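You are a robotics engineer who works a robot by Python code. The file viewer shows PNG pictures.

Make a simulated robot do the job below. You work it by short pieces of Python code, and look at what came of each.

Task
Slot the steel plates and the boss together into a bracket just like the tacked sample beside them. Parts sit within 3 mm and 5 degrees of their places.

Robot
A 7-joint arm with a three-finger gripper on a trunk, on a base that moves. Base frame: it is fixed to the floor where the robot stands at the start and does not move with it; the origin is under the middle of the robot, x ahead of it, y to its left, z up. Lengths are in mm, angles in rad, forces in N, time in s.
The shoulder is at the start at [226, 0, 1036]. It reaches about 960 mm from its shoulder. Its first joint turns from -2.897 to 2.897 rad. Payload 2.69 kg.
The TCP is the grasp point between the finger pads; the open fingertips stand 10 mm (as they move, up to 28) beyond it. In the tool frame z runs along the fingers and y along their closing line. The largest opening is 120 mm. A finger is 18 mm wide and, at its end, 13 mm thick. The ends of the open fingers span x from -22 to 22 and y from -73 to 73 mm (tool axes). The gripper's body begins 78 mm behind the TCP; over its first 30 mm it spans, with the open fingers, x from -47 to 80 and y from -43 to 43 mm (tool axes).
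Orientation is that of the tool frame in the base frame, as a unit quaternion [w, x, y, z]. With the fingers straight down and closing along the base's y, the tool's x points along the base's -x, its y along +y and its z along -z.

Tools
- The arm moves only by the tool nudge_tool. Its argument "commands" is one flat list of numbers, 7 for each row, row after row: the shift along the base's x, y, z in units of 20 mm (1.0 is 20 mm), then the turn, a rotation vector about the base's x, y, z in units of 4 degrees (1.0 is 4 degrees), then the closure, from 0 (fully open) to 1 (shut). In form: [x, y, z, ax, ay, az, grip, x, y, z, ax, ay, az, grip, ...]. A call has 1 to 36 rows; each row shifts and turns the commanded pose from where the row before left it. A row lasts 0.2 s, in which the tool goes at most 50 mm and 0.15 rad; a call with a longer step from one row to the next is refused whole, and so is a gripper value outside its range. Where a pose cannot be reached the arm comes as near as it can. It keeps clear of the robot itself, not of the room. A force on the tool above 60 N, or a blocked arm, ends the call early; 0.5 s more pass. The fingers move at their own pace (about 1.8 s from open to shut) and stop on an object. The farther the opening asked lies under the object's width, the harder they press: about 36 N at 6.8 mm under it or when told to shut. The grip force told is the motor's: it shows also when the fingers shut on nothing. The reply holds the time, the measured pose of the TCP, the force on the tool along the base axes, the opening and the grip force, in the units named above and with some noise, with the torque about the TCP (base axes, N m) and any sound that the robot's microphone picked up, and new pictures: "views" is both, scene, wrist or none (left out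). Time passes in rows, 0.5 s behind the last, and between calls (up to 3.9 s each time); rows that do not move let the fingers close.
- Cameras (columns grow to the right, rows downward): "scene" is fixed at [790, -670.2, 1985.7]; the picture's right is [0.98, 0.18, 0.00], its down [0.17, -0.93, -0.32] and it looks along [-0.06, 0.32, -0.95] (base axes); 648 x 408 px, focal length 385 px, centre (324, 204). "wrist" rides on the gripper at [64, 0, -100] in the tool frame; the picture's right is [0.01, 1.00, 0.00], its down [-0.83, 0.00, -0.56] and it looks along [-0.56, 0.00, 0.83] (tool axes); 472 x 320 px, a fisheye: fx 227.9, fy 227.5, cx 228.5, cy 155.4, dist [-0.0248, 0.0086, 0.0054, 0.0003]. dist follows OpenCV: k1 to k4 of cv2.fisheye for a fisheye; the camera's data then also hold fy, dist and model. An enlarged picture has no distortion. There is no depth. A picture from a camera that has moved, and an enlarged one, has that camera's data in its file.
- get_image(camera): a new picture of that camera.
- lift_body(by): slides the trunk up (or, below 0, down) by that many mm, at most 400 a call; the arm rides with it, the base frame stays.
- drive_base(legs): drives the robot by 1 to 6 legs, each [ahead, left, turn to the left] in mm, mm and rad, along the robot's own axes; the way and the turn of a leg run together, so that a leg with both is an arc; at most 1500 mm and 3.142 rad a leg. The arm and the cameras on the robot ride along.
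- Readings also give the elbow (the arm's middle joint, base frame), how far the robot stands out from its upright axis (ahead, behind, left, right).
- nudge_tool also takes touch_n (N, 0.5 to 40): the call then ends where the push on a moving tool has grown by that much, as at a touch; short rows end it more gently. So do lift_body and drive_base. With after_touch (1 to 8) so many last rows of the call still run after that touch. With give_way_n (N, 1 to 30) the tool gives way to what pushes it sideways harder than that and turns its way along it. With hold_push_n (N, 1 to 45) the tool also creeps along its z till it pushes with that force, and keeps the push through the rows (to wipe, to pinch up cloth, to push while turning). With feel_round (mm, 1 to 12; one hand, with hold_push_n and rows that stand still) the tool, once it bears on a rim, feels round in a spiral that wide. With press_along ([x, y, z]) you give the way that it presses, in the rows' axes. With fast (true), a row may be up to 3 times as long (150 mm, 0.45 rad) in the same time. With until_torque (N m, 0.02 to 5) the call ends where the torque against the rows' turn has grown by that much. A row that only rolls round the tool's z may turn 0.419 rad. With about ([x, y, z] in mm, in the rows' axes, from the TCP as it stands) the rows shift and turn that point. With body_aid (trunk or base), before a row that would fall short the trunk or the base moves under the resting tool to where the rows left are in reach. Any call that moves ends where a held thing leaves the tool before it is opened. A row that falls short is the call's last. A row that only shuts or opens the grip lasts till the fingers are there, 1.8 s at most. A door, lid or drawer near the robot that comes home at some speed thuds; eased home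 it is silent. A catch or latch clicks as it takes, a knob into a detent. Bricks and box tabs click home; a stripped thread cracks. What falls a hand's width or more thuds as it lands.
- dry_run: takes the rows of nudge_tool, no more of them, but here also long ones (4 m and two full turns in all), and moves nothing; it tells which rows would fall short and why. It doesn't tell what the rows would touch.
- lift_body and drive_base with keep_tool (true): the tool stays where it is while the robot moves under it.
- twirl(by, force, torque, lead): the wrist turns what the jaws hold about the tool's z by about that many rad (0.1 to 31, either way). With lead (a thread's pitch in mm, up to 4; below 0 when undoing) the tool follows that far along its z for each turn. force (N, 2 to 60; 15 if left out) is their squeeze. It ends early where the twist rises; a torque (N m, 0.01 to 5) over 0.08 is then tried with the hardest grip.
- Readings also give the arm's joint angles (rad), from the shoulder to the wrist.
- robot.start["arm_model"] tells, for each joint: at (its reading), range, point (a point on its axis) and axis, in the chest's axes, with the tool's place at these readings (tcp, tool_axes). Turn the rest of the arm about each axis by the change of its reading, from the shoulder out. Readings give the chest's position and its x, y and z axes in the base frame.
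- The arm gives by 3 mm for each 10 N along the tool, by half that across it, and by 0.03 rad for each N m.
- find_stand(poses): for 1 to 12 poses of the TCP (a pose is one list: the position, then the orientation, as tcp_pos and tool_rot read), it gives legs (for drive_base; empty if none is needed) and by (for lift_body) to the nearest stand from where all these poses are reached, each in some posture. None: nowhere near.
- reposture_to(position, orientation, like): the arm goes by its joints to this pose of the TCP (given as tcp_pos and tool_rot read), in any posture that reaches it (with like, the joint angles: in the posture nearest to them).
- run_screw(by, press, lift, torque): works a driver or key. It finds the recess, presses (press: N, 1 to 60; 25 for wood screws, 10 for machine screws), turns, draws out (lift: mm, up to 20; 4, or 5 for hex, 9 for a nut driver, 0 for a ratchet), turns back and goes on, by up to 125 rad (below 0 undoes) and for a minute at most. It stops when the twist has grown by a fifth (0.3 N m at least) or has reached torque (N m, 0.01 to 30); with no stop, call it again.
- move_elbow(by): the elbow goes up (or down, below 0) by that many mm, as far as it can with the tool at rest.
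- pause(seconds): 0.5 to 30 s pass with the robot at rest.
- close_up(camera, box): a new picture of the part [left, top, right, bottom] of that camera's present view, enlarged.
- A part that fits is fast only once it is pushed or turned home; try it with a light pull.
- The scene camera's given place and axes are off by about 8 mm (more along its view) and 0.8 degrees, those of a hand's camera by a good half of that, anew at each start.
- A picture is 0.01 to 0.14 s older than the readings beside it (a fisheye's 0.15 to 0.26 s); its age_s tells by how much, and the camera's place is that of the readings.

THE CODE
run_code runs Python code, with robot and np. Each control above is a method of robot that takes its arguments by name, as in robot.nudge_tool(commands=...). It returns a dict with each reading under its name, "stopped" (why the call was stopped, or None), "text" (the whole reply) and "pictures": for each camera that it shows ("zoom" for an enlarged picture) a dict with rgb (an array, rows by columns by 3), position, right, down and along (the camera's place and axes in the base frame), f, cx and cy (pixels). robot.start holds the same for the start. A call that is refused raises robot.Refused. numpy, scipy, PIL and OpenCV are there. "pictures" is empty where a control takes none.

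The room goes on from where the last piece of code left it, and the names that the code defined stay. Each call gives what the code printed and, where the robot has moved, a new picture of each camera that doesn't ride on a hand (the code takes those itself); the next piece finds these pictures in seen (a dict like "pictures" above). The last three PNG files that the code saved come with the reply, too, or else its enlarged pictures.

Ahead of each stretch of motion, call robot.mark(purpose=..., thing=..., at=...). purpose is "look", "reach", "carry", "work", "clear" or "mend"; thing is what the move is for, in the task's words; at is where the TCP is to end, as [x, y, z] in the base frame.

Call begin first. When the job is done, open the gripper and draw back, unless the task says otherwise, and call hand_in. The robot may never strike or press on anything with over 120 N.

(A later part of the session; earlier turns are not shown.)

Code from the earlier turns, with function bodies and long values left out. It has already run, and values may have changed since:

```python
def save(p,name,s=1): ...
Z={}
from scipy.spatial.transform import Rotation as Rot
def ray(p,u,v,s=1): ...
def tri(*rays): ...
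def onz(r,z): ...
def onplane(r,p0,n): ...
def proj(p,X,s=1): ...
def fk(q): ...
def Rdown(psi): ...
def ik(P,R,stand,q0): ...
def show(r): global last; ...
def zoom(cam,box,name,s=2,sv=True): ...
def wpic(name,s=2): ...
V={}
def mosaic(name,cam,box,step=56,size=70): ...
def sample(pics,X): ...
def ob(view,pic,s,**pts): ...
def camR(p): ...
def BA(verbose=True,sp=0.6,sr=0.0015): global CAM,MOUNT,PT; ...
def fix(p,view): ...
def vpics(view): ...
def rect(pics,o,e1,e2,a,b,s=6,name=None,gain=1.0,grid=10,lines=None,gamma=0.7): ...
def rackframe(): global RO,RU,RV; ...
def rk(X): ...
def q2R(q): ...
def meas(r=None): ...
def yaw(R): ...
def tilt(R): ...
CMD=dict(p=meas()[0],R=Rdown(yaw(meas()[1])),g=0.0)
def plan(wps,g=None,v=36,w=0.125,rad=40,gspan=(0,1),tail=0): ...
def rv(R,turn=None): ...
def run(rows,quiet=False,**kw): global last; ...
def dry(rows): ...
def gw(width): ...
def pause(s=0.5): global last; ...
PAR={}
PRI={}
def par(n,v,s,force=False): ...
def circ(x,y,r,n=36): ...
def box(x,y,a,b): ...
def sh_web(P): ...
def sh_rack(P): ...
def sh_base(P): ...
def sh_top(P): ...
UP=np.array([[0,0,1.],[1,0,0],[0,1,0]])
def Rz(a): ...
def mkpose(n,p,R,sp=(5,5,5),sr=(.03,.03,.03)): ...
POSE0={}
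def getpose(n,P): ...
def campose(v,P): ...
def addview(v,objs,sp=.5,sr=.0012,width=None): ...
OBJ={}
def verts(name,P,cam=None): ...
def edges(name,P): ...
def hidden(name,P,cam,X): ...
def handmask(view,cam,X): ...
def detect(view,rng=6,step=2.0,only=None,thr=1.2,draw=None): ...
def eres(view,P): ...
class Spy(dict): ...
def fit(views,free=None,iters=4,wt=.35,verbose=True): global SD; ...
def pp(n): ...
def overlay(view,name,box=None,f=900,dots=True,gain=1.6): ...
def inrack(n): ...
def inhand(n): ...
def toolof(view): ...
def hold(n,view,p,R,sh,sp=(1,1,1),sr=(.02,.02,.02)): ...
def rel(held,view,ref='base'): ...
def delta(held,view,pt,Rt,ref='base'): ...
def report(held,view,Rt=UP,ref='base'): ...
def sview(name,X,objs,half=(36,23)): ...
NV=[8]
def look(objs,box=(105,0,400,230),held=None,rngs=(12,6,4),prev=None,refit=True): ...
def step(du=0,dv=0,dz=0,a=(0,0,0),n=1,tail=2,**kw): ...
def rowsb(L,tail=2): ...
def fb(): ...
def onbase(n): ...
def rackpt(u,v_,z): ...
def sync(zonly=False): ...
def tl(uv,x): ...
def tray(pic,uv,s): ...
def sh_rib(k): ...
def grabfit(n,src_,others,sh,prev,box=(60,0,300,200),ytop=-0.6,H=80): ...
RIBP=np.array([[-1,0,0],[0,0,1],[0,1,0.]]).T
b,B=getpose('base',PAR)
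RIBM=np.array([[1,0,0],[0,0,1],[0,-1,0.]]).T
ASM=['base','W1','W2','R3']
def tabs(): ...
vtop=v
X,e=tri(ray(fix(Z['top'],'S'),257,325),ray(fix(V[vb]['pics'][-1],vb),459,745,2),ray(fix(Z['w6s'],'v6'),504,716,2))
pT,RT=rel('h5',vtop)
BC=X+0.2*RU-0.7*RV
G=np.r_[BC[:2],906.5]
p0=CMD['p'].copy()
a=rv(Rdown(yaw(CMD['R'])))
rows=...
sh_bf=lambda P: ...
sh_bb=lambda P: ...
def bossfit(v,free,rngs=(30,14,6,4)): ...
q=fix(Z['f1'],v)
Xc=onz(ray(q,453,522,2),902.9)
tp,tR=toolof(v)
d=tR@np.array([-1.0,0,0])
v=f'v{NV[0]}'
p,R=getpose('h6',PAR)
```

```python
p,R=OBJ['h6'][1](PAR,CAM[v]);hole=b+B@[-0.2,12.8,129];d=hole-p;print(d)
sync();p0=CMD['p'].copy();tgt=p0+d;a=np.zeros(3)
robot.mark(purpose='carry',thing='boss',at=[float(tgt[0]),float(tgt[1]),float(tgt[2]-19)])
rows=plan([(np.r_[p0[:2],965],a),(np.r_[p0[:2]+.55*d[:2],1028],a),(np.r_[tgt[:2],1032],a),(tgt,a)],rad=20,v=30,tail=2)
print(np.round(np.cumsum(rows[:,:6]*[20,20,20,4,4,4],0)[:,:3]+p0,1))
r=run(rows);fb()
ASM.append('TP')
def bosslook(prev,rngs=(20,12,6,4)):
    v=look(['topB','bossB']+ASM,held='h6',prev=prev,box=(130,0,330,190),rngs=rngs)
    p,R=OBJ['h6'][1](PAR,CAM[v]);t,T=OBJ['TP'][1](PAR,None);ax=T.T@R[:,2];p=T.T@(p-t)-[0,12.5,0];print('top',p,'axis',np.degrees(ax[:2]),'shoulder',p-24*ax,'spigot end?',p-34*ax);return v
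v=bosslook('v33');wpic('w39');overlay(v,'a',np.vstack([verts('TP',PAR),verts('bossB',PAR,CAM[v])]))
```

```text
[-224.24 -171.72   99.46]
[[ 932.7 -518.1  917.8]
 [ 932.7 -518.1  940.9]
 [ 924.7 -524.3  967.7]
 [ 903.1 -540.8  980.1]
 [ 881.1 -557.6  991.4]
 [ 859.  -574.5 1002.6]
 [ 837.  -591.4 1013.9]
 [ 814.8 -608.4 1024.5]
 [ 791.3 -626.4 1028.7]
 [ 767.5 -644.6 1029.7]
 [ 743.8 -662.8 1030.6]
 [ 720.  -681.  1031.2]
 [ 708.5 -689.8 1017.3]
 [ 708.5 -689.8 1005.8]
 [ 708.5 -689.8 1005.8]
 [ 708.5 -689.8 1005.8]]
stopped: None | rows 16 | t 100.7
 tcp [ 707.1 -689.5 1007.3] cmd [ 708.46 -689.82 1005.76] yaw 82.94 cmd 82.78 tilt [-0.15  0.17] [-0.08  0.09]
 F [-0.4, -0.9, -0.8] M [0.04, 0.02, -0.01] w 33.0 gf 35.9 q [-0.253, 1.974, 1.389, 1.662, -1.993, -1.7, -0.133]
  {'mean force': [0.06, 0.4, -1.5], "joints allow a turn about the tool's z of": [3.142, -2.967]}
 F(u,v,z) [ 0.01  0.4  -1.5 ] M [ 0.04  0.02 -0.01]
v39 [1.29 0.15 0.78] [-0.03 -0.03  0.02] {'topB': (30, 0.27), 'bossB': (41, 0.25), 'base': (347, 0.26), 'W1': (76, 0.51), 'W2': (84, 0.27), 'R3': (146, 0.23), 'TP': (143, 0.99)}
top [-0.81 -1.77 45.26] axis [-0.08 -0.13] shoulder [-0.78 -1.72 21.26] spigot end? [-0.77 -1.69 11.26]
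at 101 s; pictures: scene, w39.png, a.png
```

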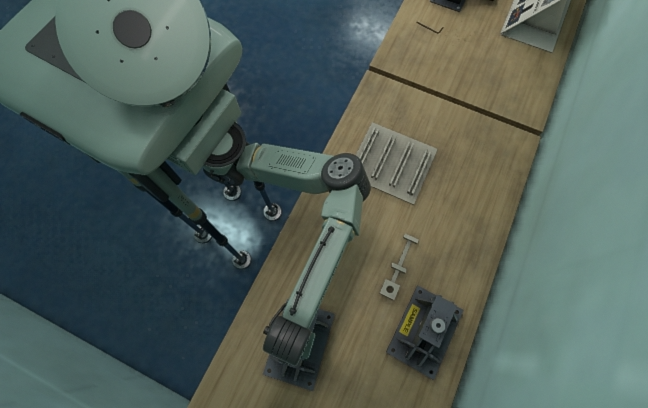

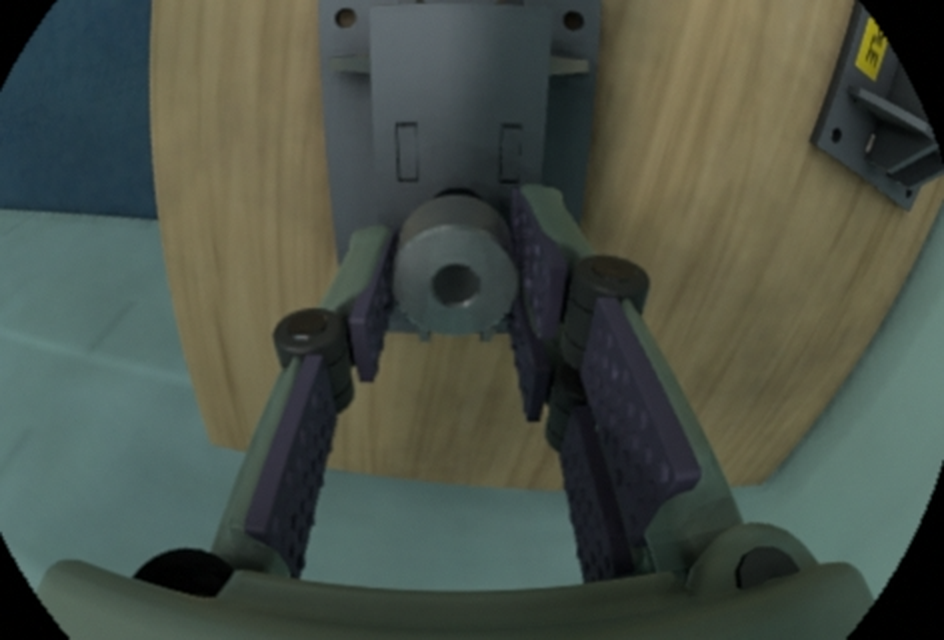

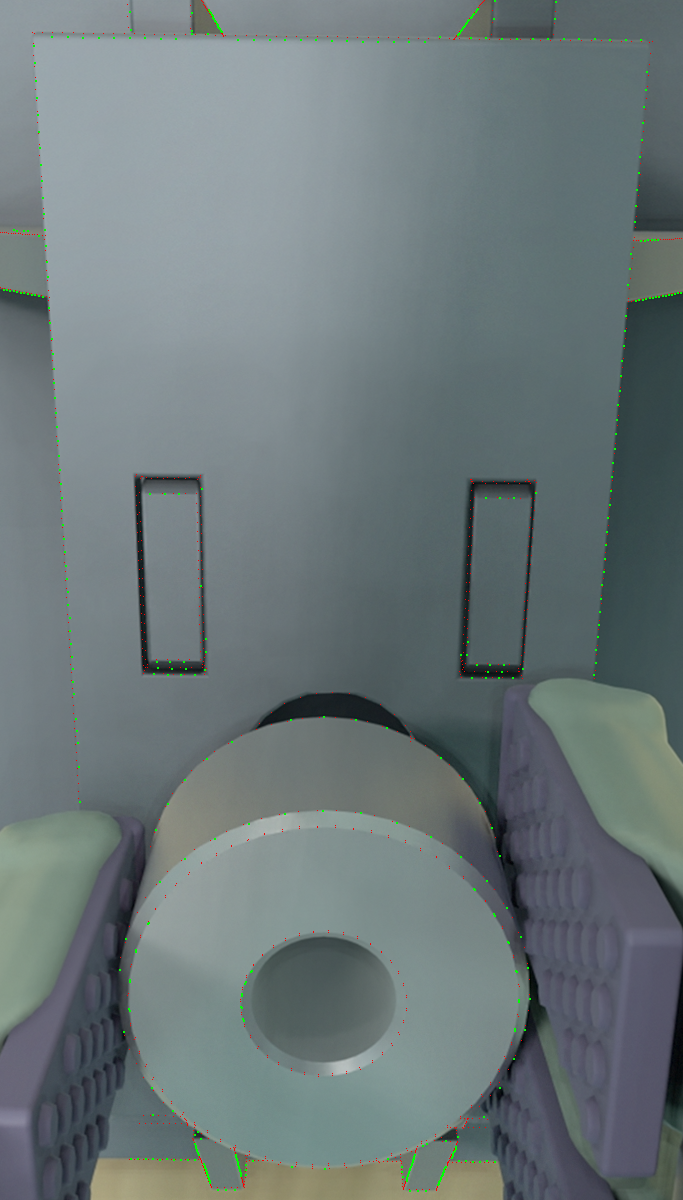

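```python
rows=rowsb([(0.6,1.2,-3),(0,0,-3.5),(0,0,-3),(0,0,-2.5),(0,0,-2.5),(0,0,-2.5),(0,0,-2.5),(0,0,-2),(0,0,-1.5)])
r=run(rows,touch_n=4.5);fb()
if r['stopped']: pause(0.5)
v=bosslook(v,rngs=(14,6,4));wpic('w40')
```

```text
stopped: stopped in row 10: the force on the tool changed by as much as was asked; the commanded pose now lies on the row's line, as far along as the tool got | rows 11 | t 103.1
 tcp [ 709.  -689.5  988.4] cmd [ 709.2  -688.7   982.76] yaw 82.94 cmd 82.78 tilt [0.01 0.16] [-0.08  0.09]
 F [0.6, 1.0, 0.0] M [0.04, -0.04, 0.0] w 33.0 gf 36.1 q [-0.26, 1.943, 1.407, 1.693, -1.963, -1.677, -0.141]
  {"joints allow a turn about the tool's z of": [3.142, -2.967], 'stopped in row 10': "the force on the tool changed by as much as was asked; the commanded pose now lies on the row's line, as far along as the tool got"}
 F(u,v,z) [0.47 1.07 0.  ] M [ 0.04 -0.03  0.  ]
t 103.6 tcp [ 709.  -689.5  988.4] yaw 82.94 tilt [0.01 0.16] F [0.1, -0.5, -0.3] M [-0.03, 0.01, 0.02] w 33.0
v40 [ 0.02 -0.46 -1.84] [-0.05  0.04 -0.  ] {'topB': (30, 0.25), 'bossB': (46, 0.22), 'base': (300, 0.15), 'W1': (117, 0.47), 'W2': (102, 0.32), 'R3': (136, 0.24), 'TP': (176, 1.24)}
top [ 0.19 -0.64 24.07] axis [-0.07  0.02] shoulder [ 0.22 -0.65  0.07] spigot end? [ 0.23 -0.65 -9.93]
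at 104 s; pictures: scene, w40.png
```

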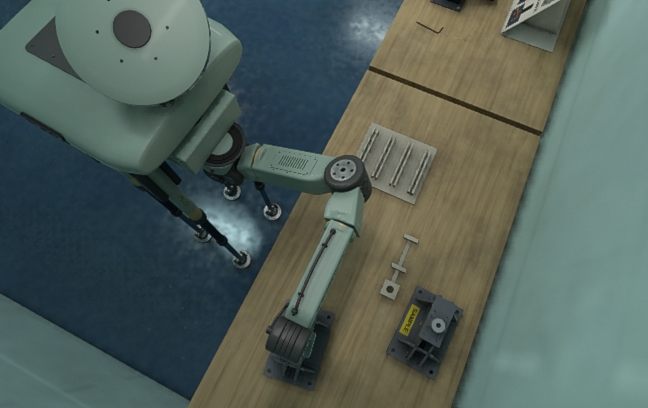

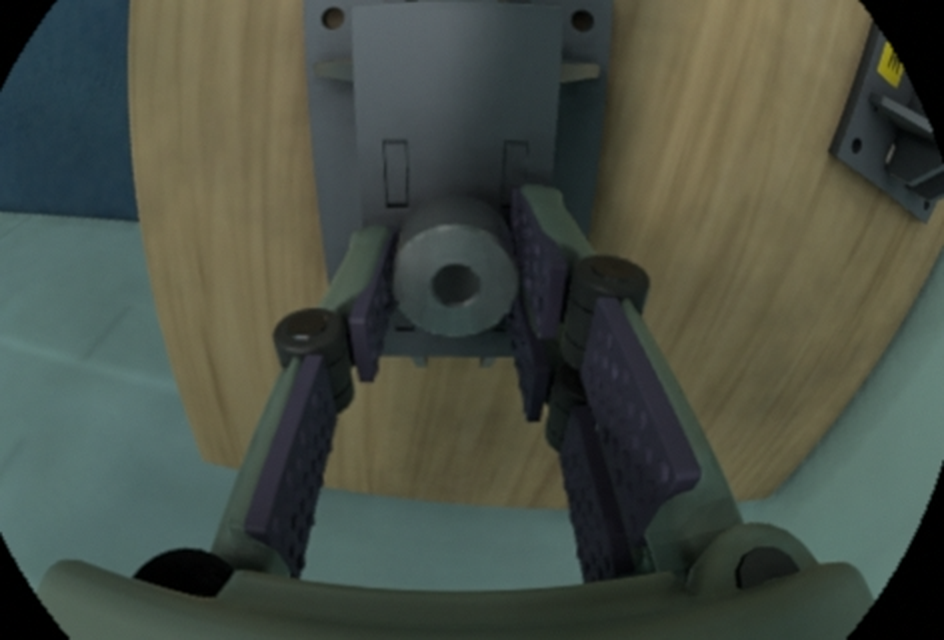

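```python
sync();p0=CMD['p'].copy();end=np.array([735,-470,1075.])
robot.mark(purpose='clear',thing='boss',at=[float(x) for x in end])
r=run([[0,0,0,0,0,0,gw(52)]])
rows=plan([(np.r_[p0[:2],1062],np.zeros(3)),(end,np.zeros(3))],g=0.0,gspan=(.2,.95),rad=30,v=28,tail=2)
dry(rows);r=run(rows)
sview('S41',b+B@[0,0,50],ASM,half=(60,48));save(V['S41']['pics'][0],'a.png',2)
zoom('scene',[367,284,487,380],'samp_end')
wpic('w41')
```

```text
stopped: None | rows 1 | t 104.4
 tcp [ 709.  -689.5  988.5] cmd [ 709.  -689.5  988.4] yaw 82.94 cmd 82.94 tilt [0.01 0.16] [0.01 0.16]
 F [-0.4, 0.6, 0.1] M [-0.04, -0.03, 0.01] w 51.9 gf 0.0 q [-0.26, 1.943, 1.407, 1.693, -1.963, -1.677, -0.143]
  {'mean force': [0.01, 0.07, 0.22], "joints allow a turn about the tool's z of": [3.142, -2.967]}
every row is in reach
stopped: None | rows 14 | t 107.3
 tcp [ 732.7 -471.4 1075. ] cmd [ 735. -470. 1075.] yaw 82.87 cmd 82.94 tilt [-0.24  0.1 ] [0.01 0.16]
 F [1.3, -0.7, 0.4] M [0.0, -0.04, -0.01] w 119.9 gf 0.1 q [-0.857, 1.911, 0.99, 2.007, -2.155, -1.902, -0.009]
  {'mean force': [0.29, 0.13, 0.01], "joints allow a turn about the tool's z of": [2.967, -3.142]}
at 107 s; pictures: scene, a.png, samp_end.png, w41.png
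```

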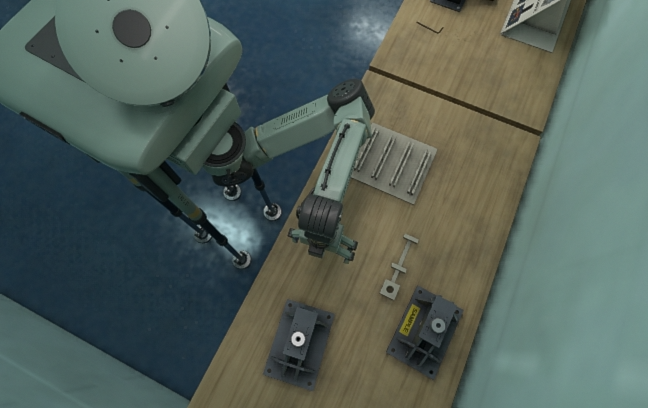

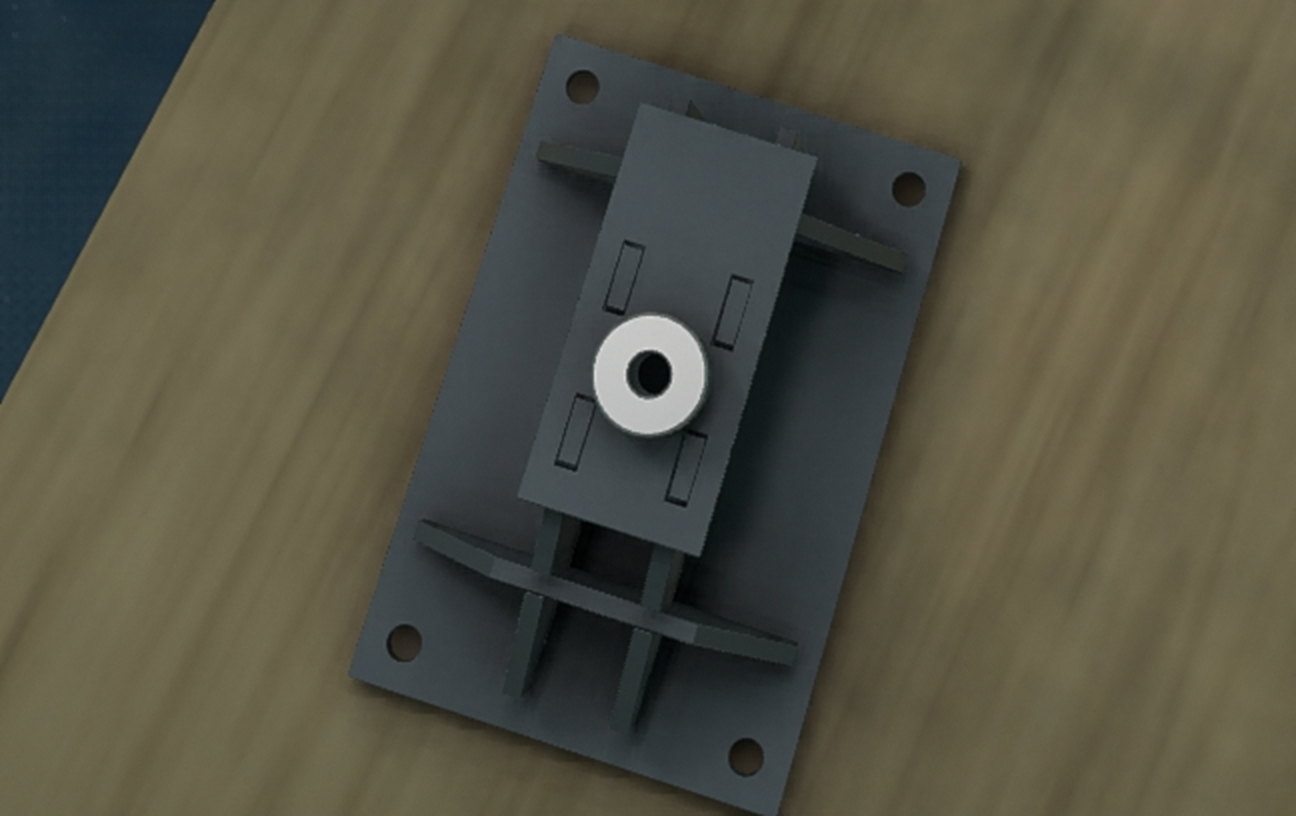

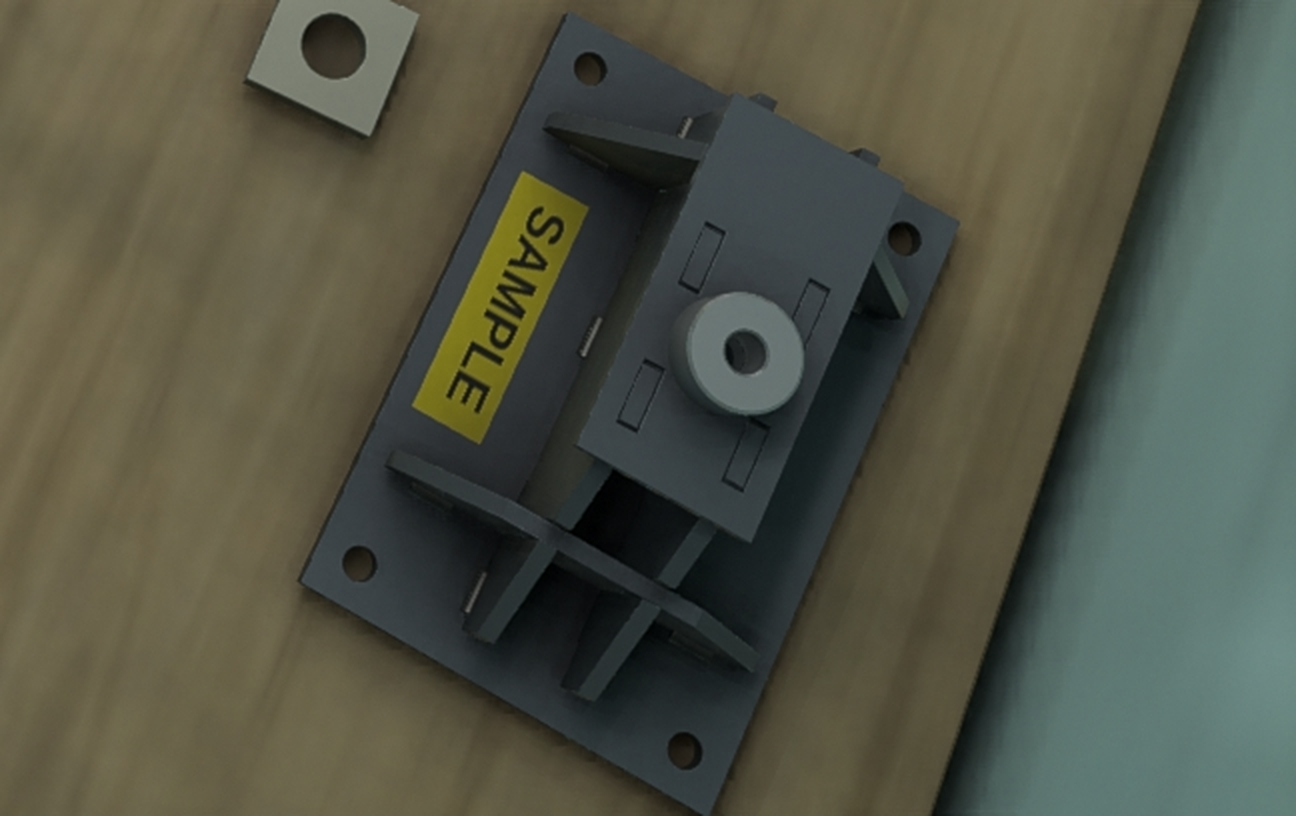

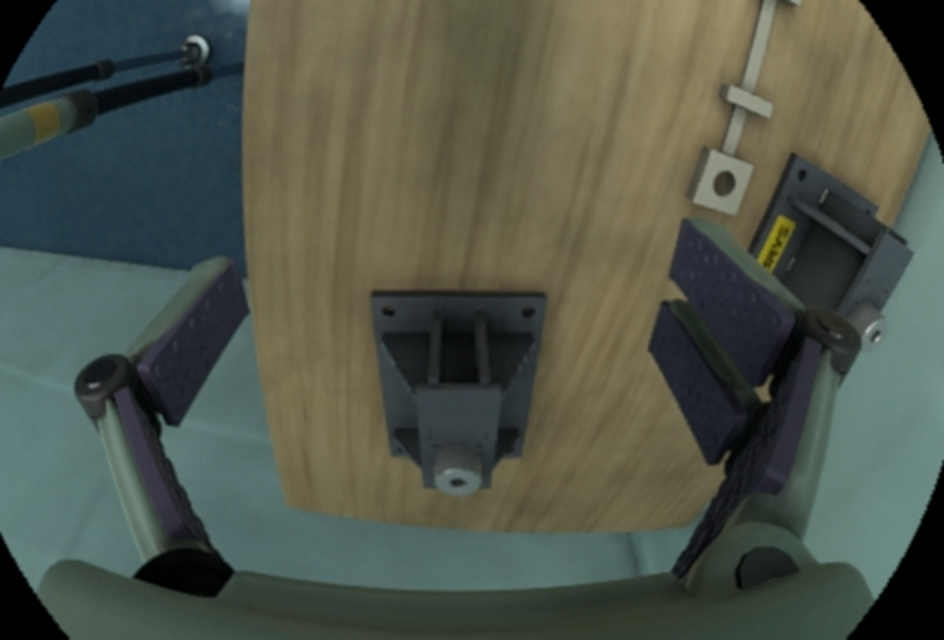

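```python
mkpose('BO',[0,12.5,110],np.eye(3),sp=(2,2,3),sr=(.02,.02,1e-5));OBJ['topB2']=(sh_bf,onbase('BO'));OBJ['bossB2']=(sh_bb,onbase('BO'))
ALL=ASM+['topB2','bossB2'];V['S41']['objs']=ALL
for n in('W1','W2','R1','R3','TP'):
    PRI[n+'.p1' if n!='TP' else 'TP.p2']=(0,3)
v=look(ALL,box=(180,135,280,255),rngs=(14,8,4))
for rng in(6,4):
    detect(v,rng);detect('S41',rng);fit([v,'S41'],free=lambda k:k.startswith((v+'.','W1.','W2.','R1.','R3.','TP.','BO.')),verbose=False)
nom=dict(W1=[-17,0,0],W2=[17,0,0],R3=[0,65,0],R1=[0,-55,0],TP=[0,0,86],BO=[0,12.5,110])
for n,x in nom.items():
    p,R=getpose(n,PAR);print(n,'off mm',p-x,'deg %.2f'%np.degrees(Rot.from_matrix(R@POSE0[n][1].T).magnitude()))
overlay(v,'a',np.vstack([verts('base',PAR),verts('TP',PAR),verts('topB2',PAR)]),dots=False,gain=2)
# the same model on the sample
cS=(PT['SH2']+PT['SH4'])/2;aS=np.arctan2(*(PT['SH1']-PT['SH4'])[[1,0]])-np.pi/2;cS[2]=b[2]
mkpose('samp',cS,Rz(aS),sp=(5,5,.2),sr=(1e-5,1e-5,.03));OBJ['sampb']=(sh_base,lambda P,c:getpose('samp',P));SO=['sampb']
for n,sh,x,R in[('W1',sh_web,nom['W1'],UP),('W2',sh_web,nom['W2'],UP),('R3',sh_rib('r3'),nom['R3'],RIBP),('R1',sh_rib('r1'),nom['R1'],RIBM),('TP',sh_top,nom['TP'],np.eye(3)),('BF',sh_bf,nom['BO'],np.eye(3)),('BB',sh_bb,nom['BO'],np.eye(3))]:
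    OBJ['s'+n]=(sh,(lambda x,R:lambda P,c:(lambda p,Q:(p+Q@np.array(x,float),Q@R))(*getpose('samp',P)))(x,R));SO.append('s'+n)
V['Ss']=dict(pics=[Z['samp_end']],read=None);addview('Ss',SO,sp=1e-3,sr=1e-6)
for rng in(10,5,4): detect('Ss',rng,only=['sampb']);fit(['Ss'],free=lambda k:k.startswith('samp.'),verbose=False)
overlay('Ss','b',np.vstack([verts('sampb',PAR),verts('sTP',PAR)]),dots=False,gain=2.2)
```

```text
v41 [ 0.34 -0.22 -1.47] [-0.14 -0.05  0.05] {'base': (617, 0.16), 'W1': (127, 0.28), 'W2': (138, 0.2), 'R3': (252, 0.42), 'R1': (122, 0.57), 'TP': (245, 0.25), 'topB2': (36, 2.26), 'bossB2': (38, 1.42)}
W1 off mm [-0.22  0.09  0.18] deg 0.02
W2 off mm [0.03 0.06 0.05] deg 0.03
R3 off mm [-0.34 -0.1  -0.27] deg 0.50
R1 off mm [-0.19 -0.05 -0.47] deg 0.19
TP off mm [-0.17  0.01  0.11] deg 0.06
BO off mm [ 0.04 -0.26  0.57] deg 0.11
at 107 s; pictures: a.png, b.png
```

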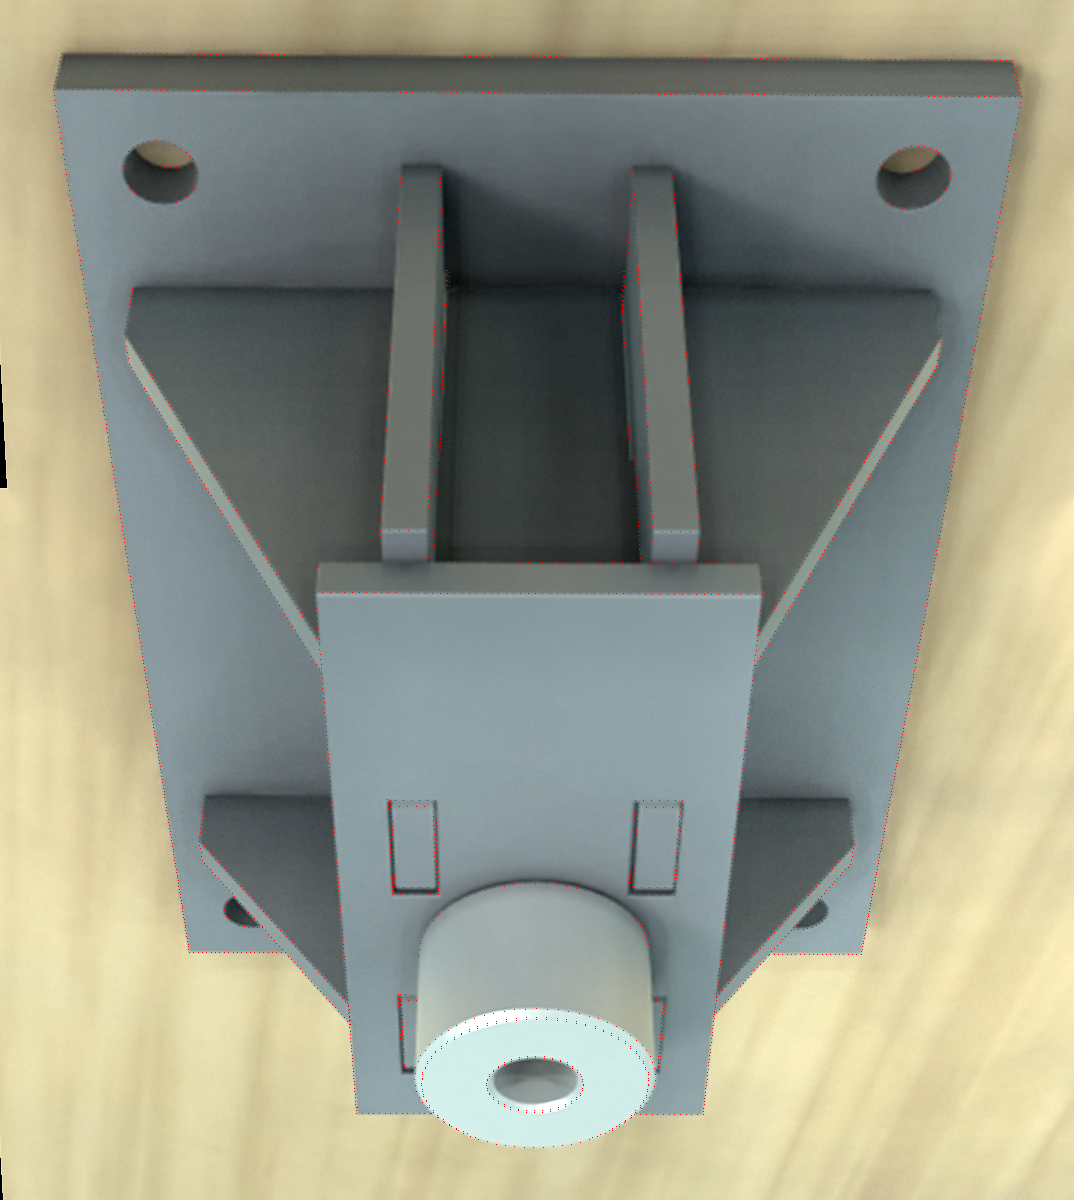

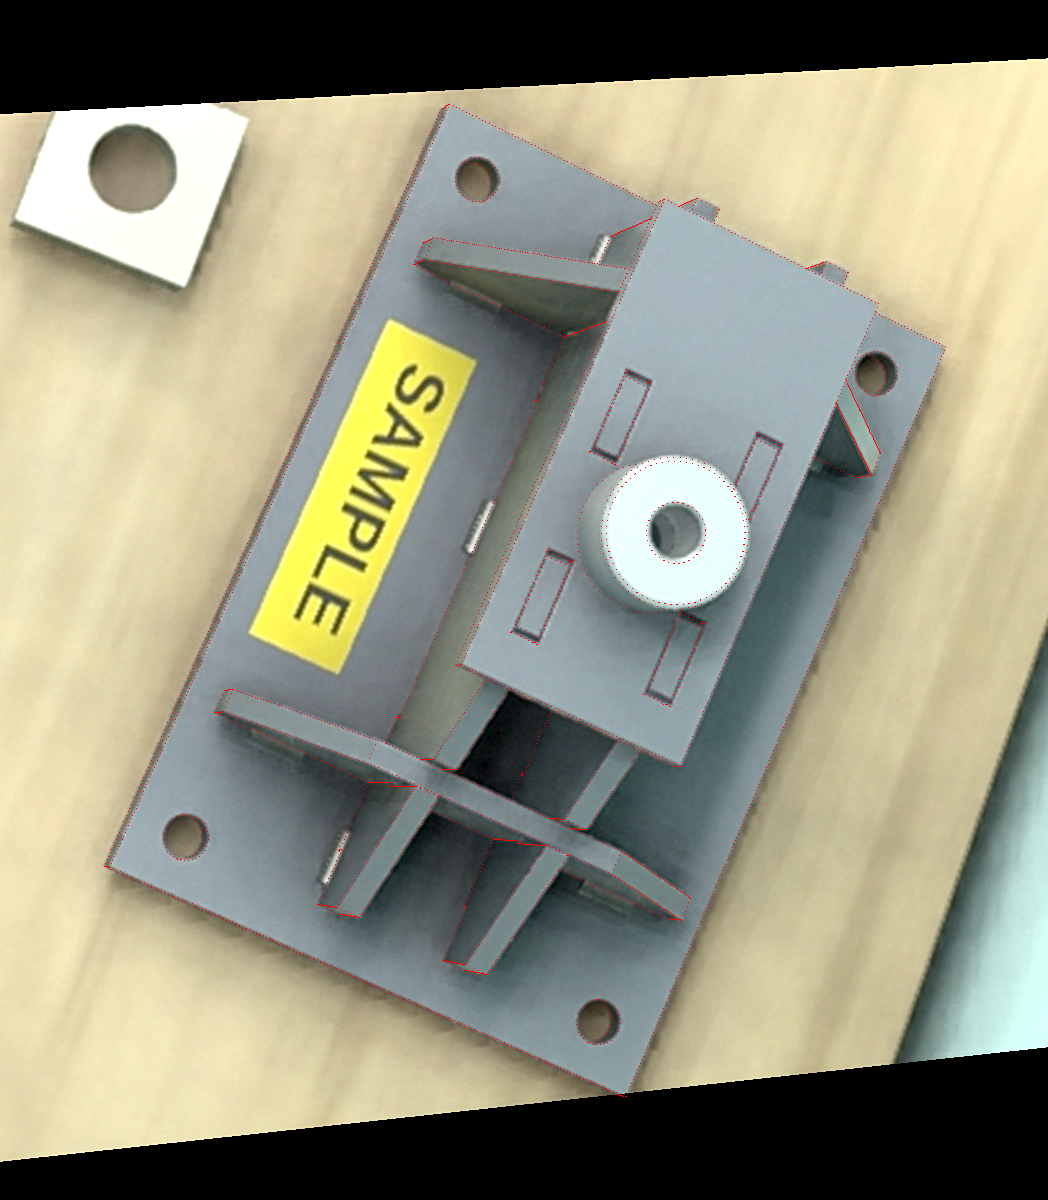

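Request:
hand_in()

```text
Handed in.
```

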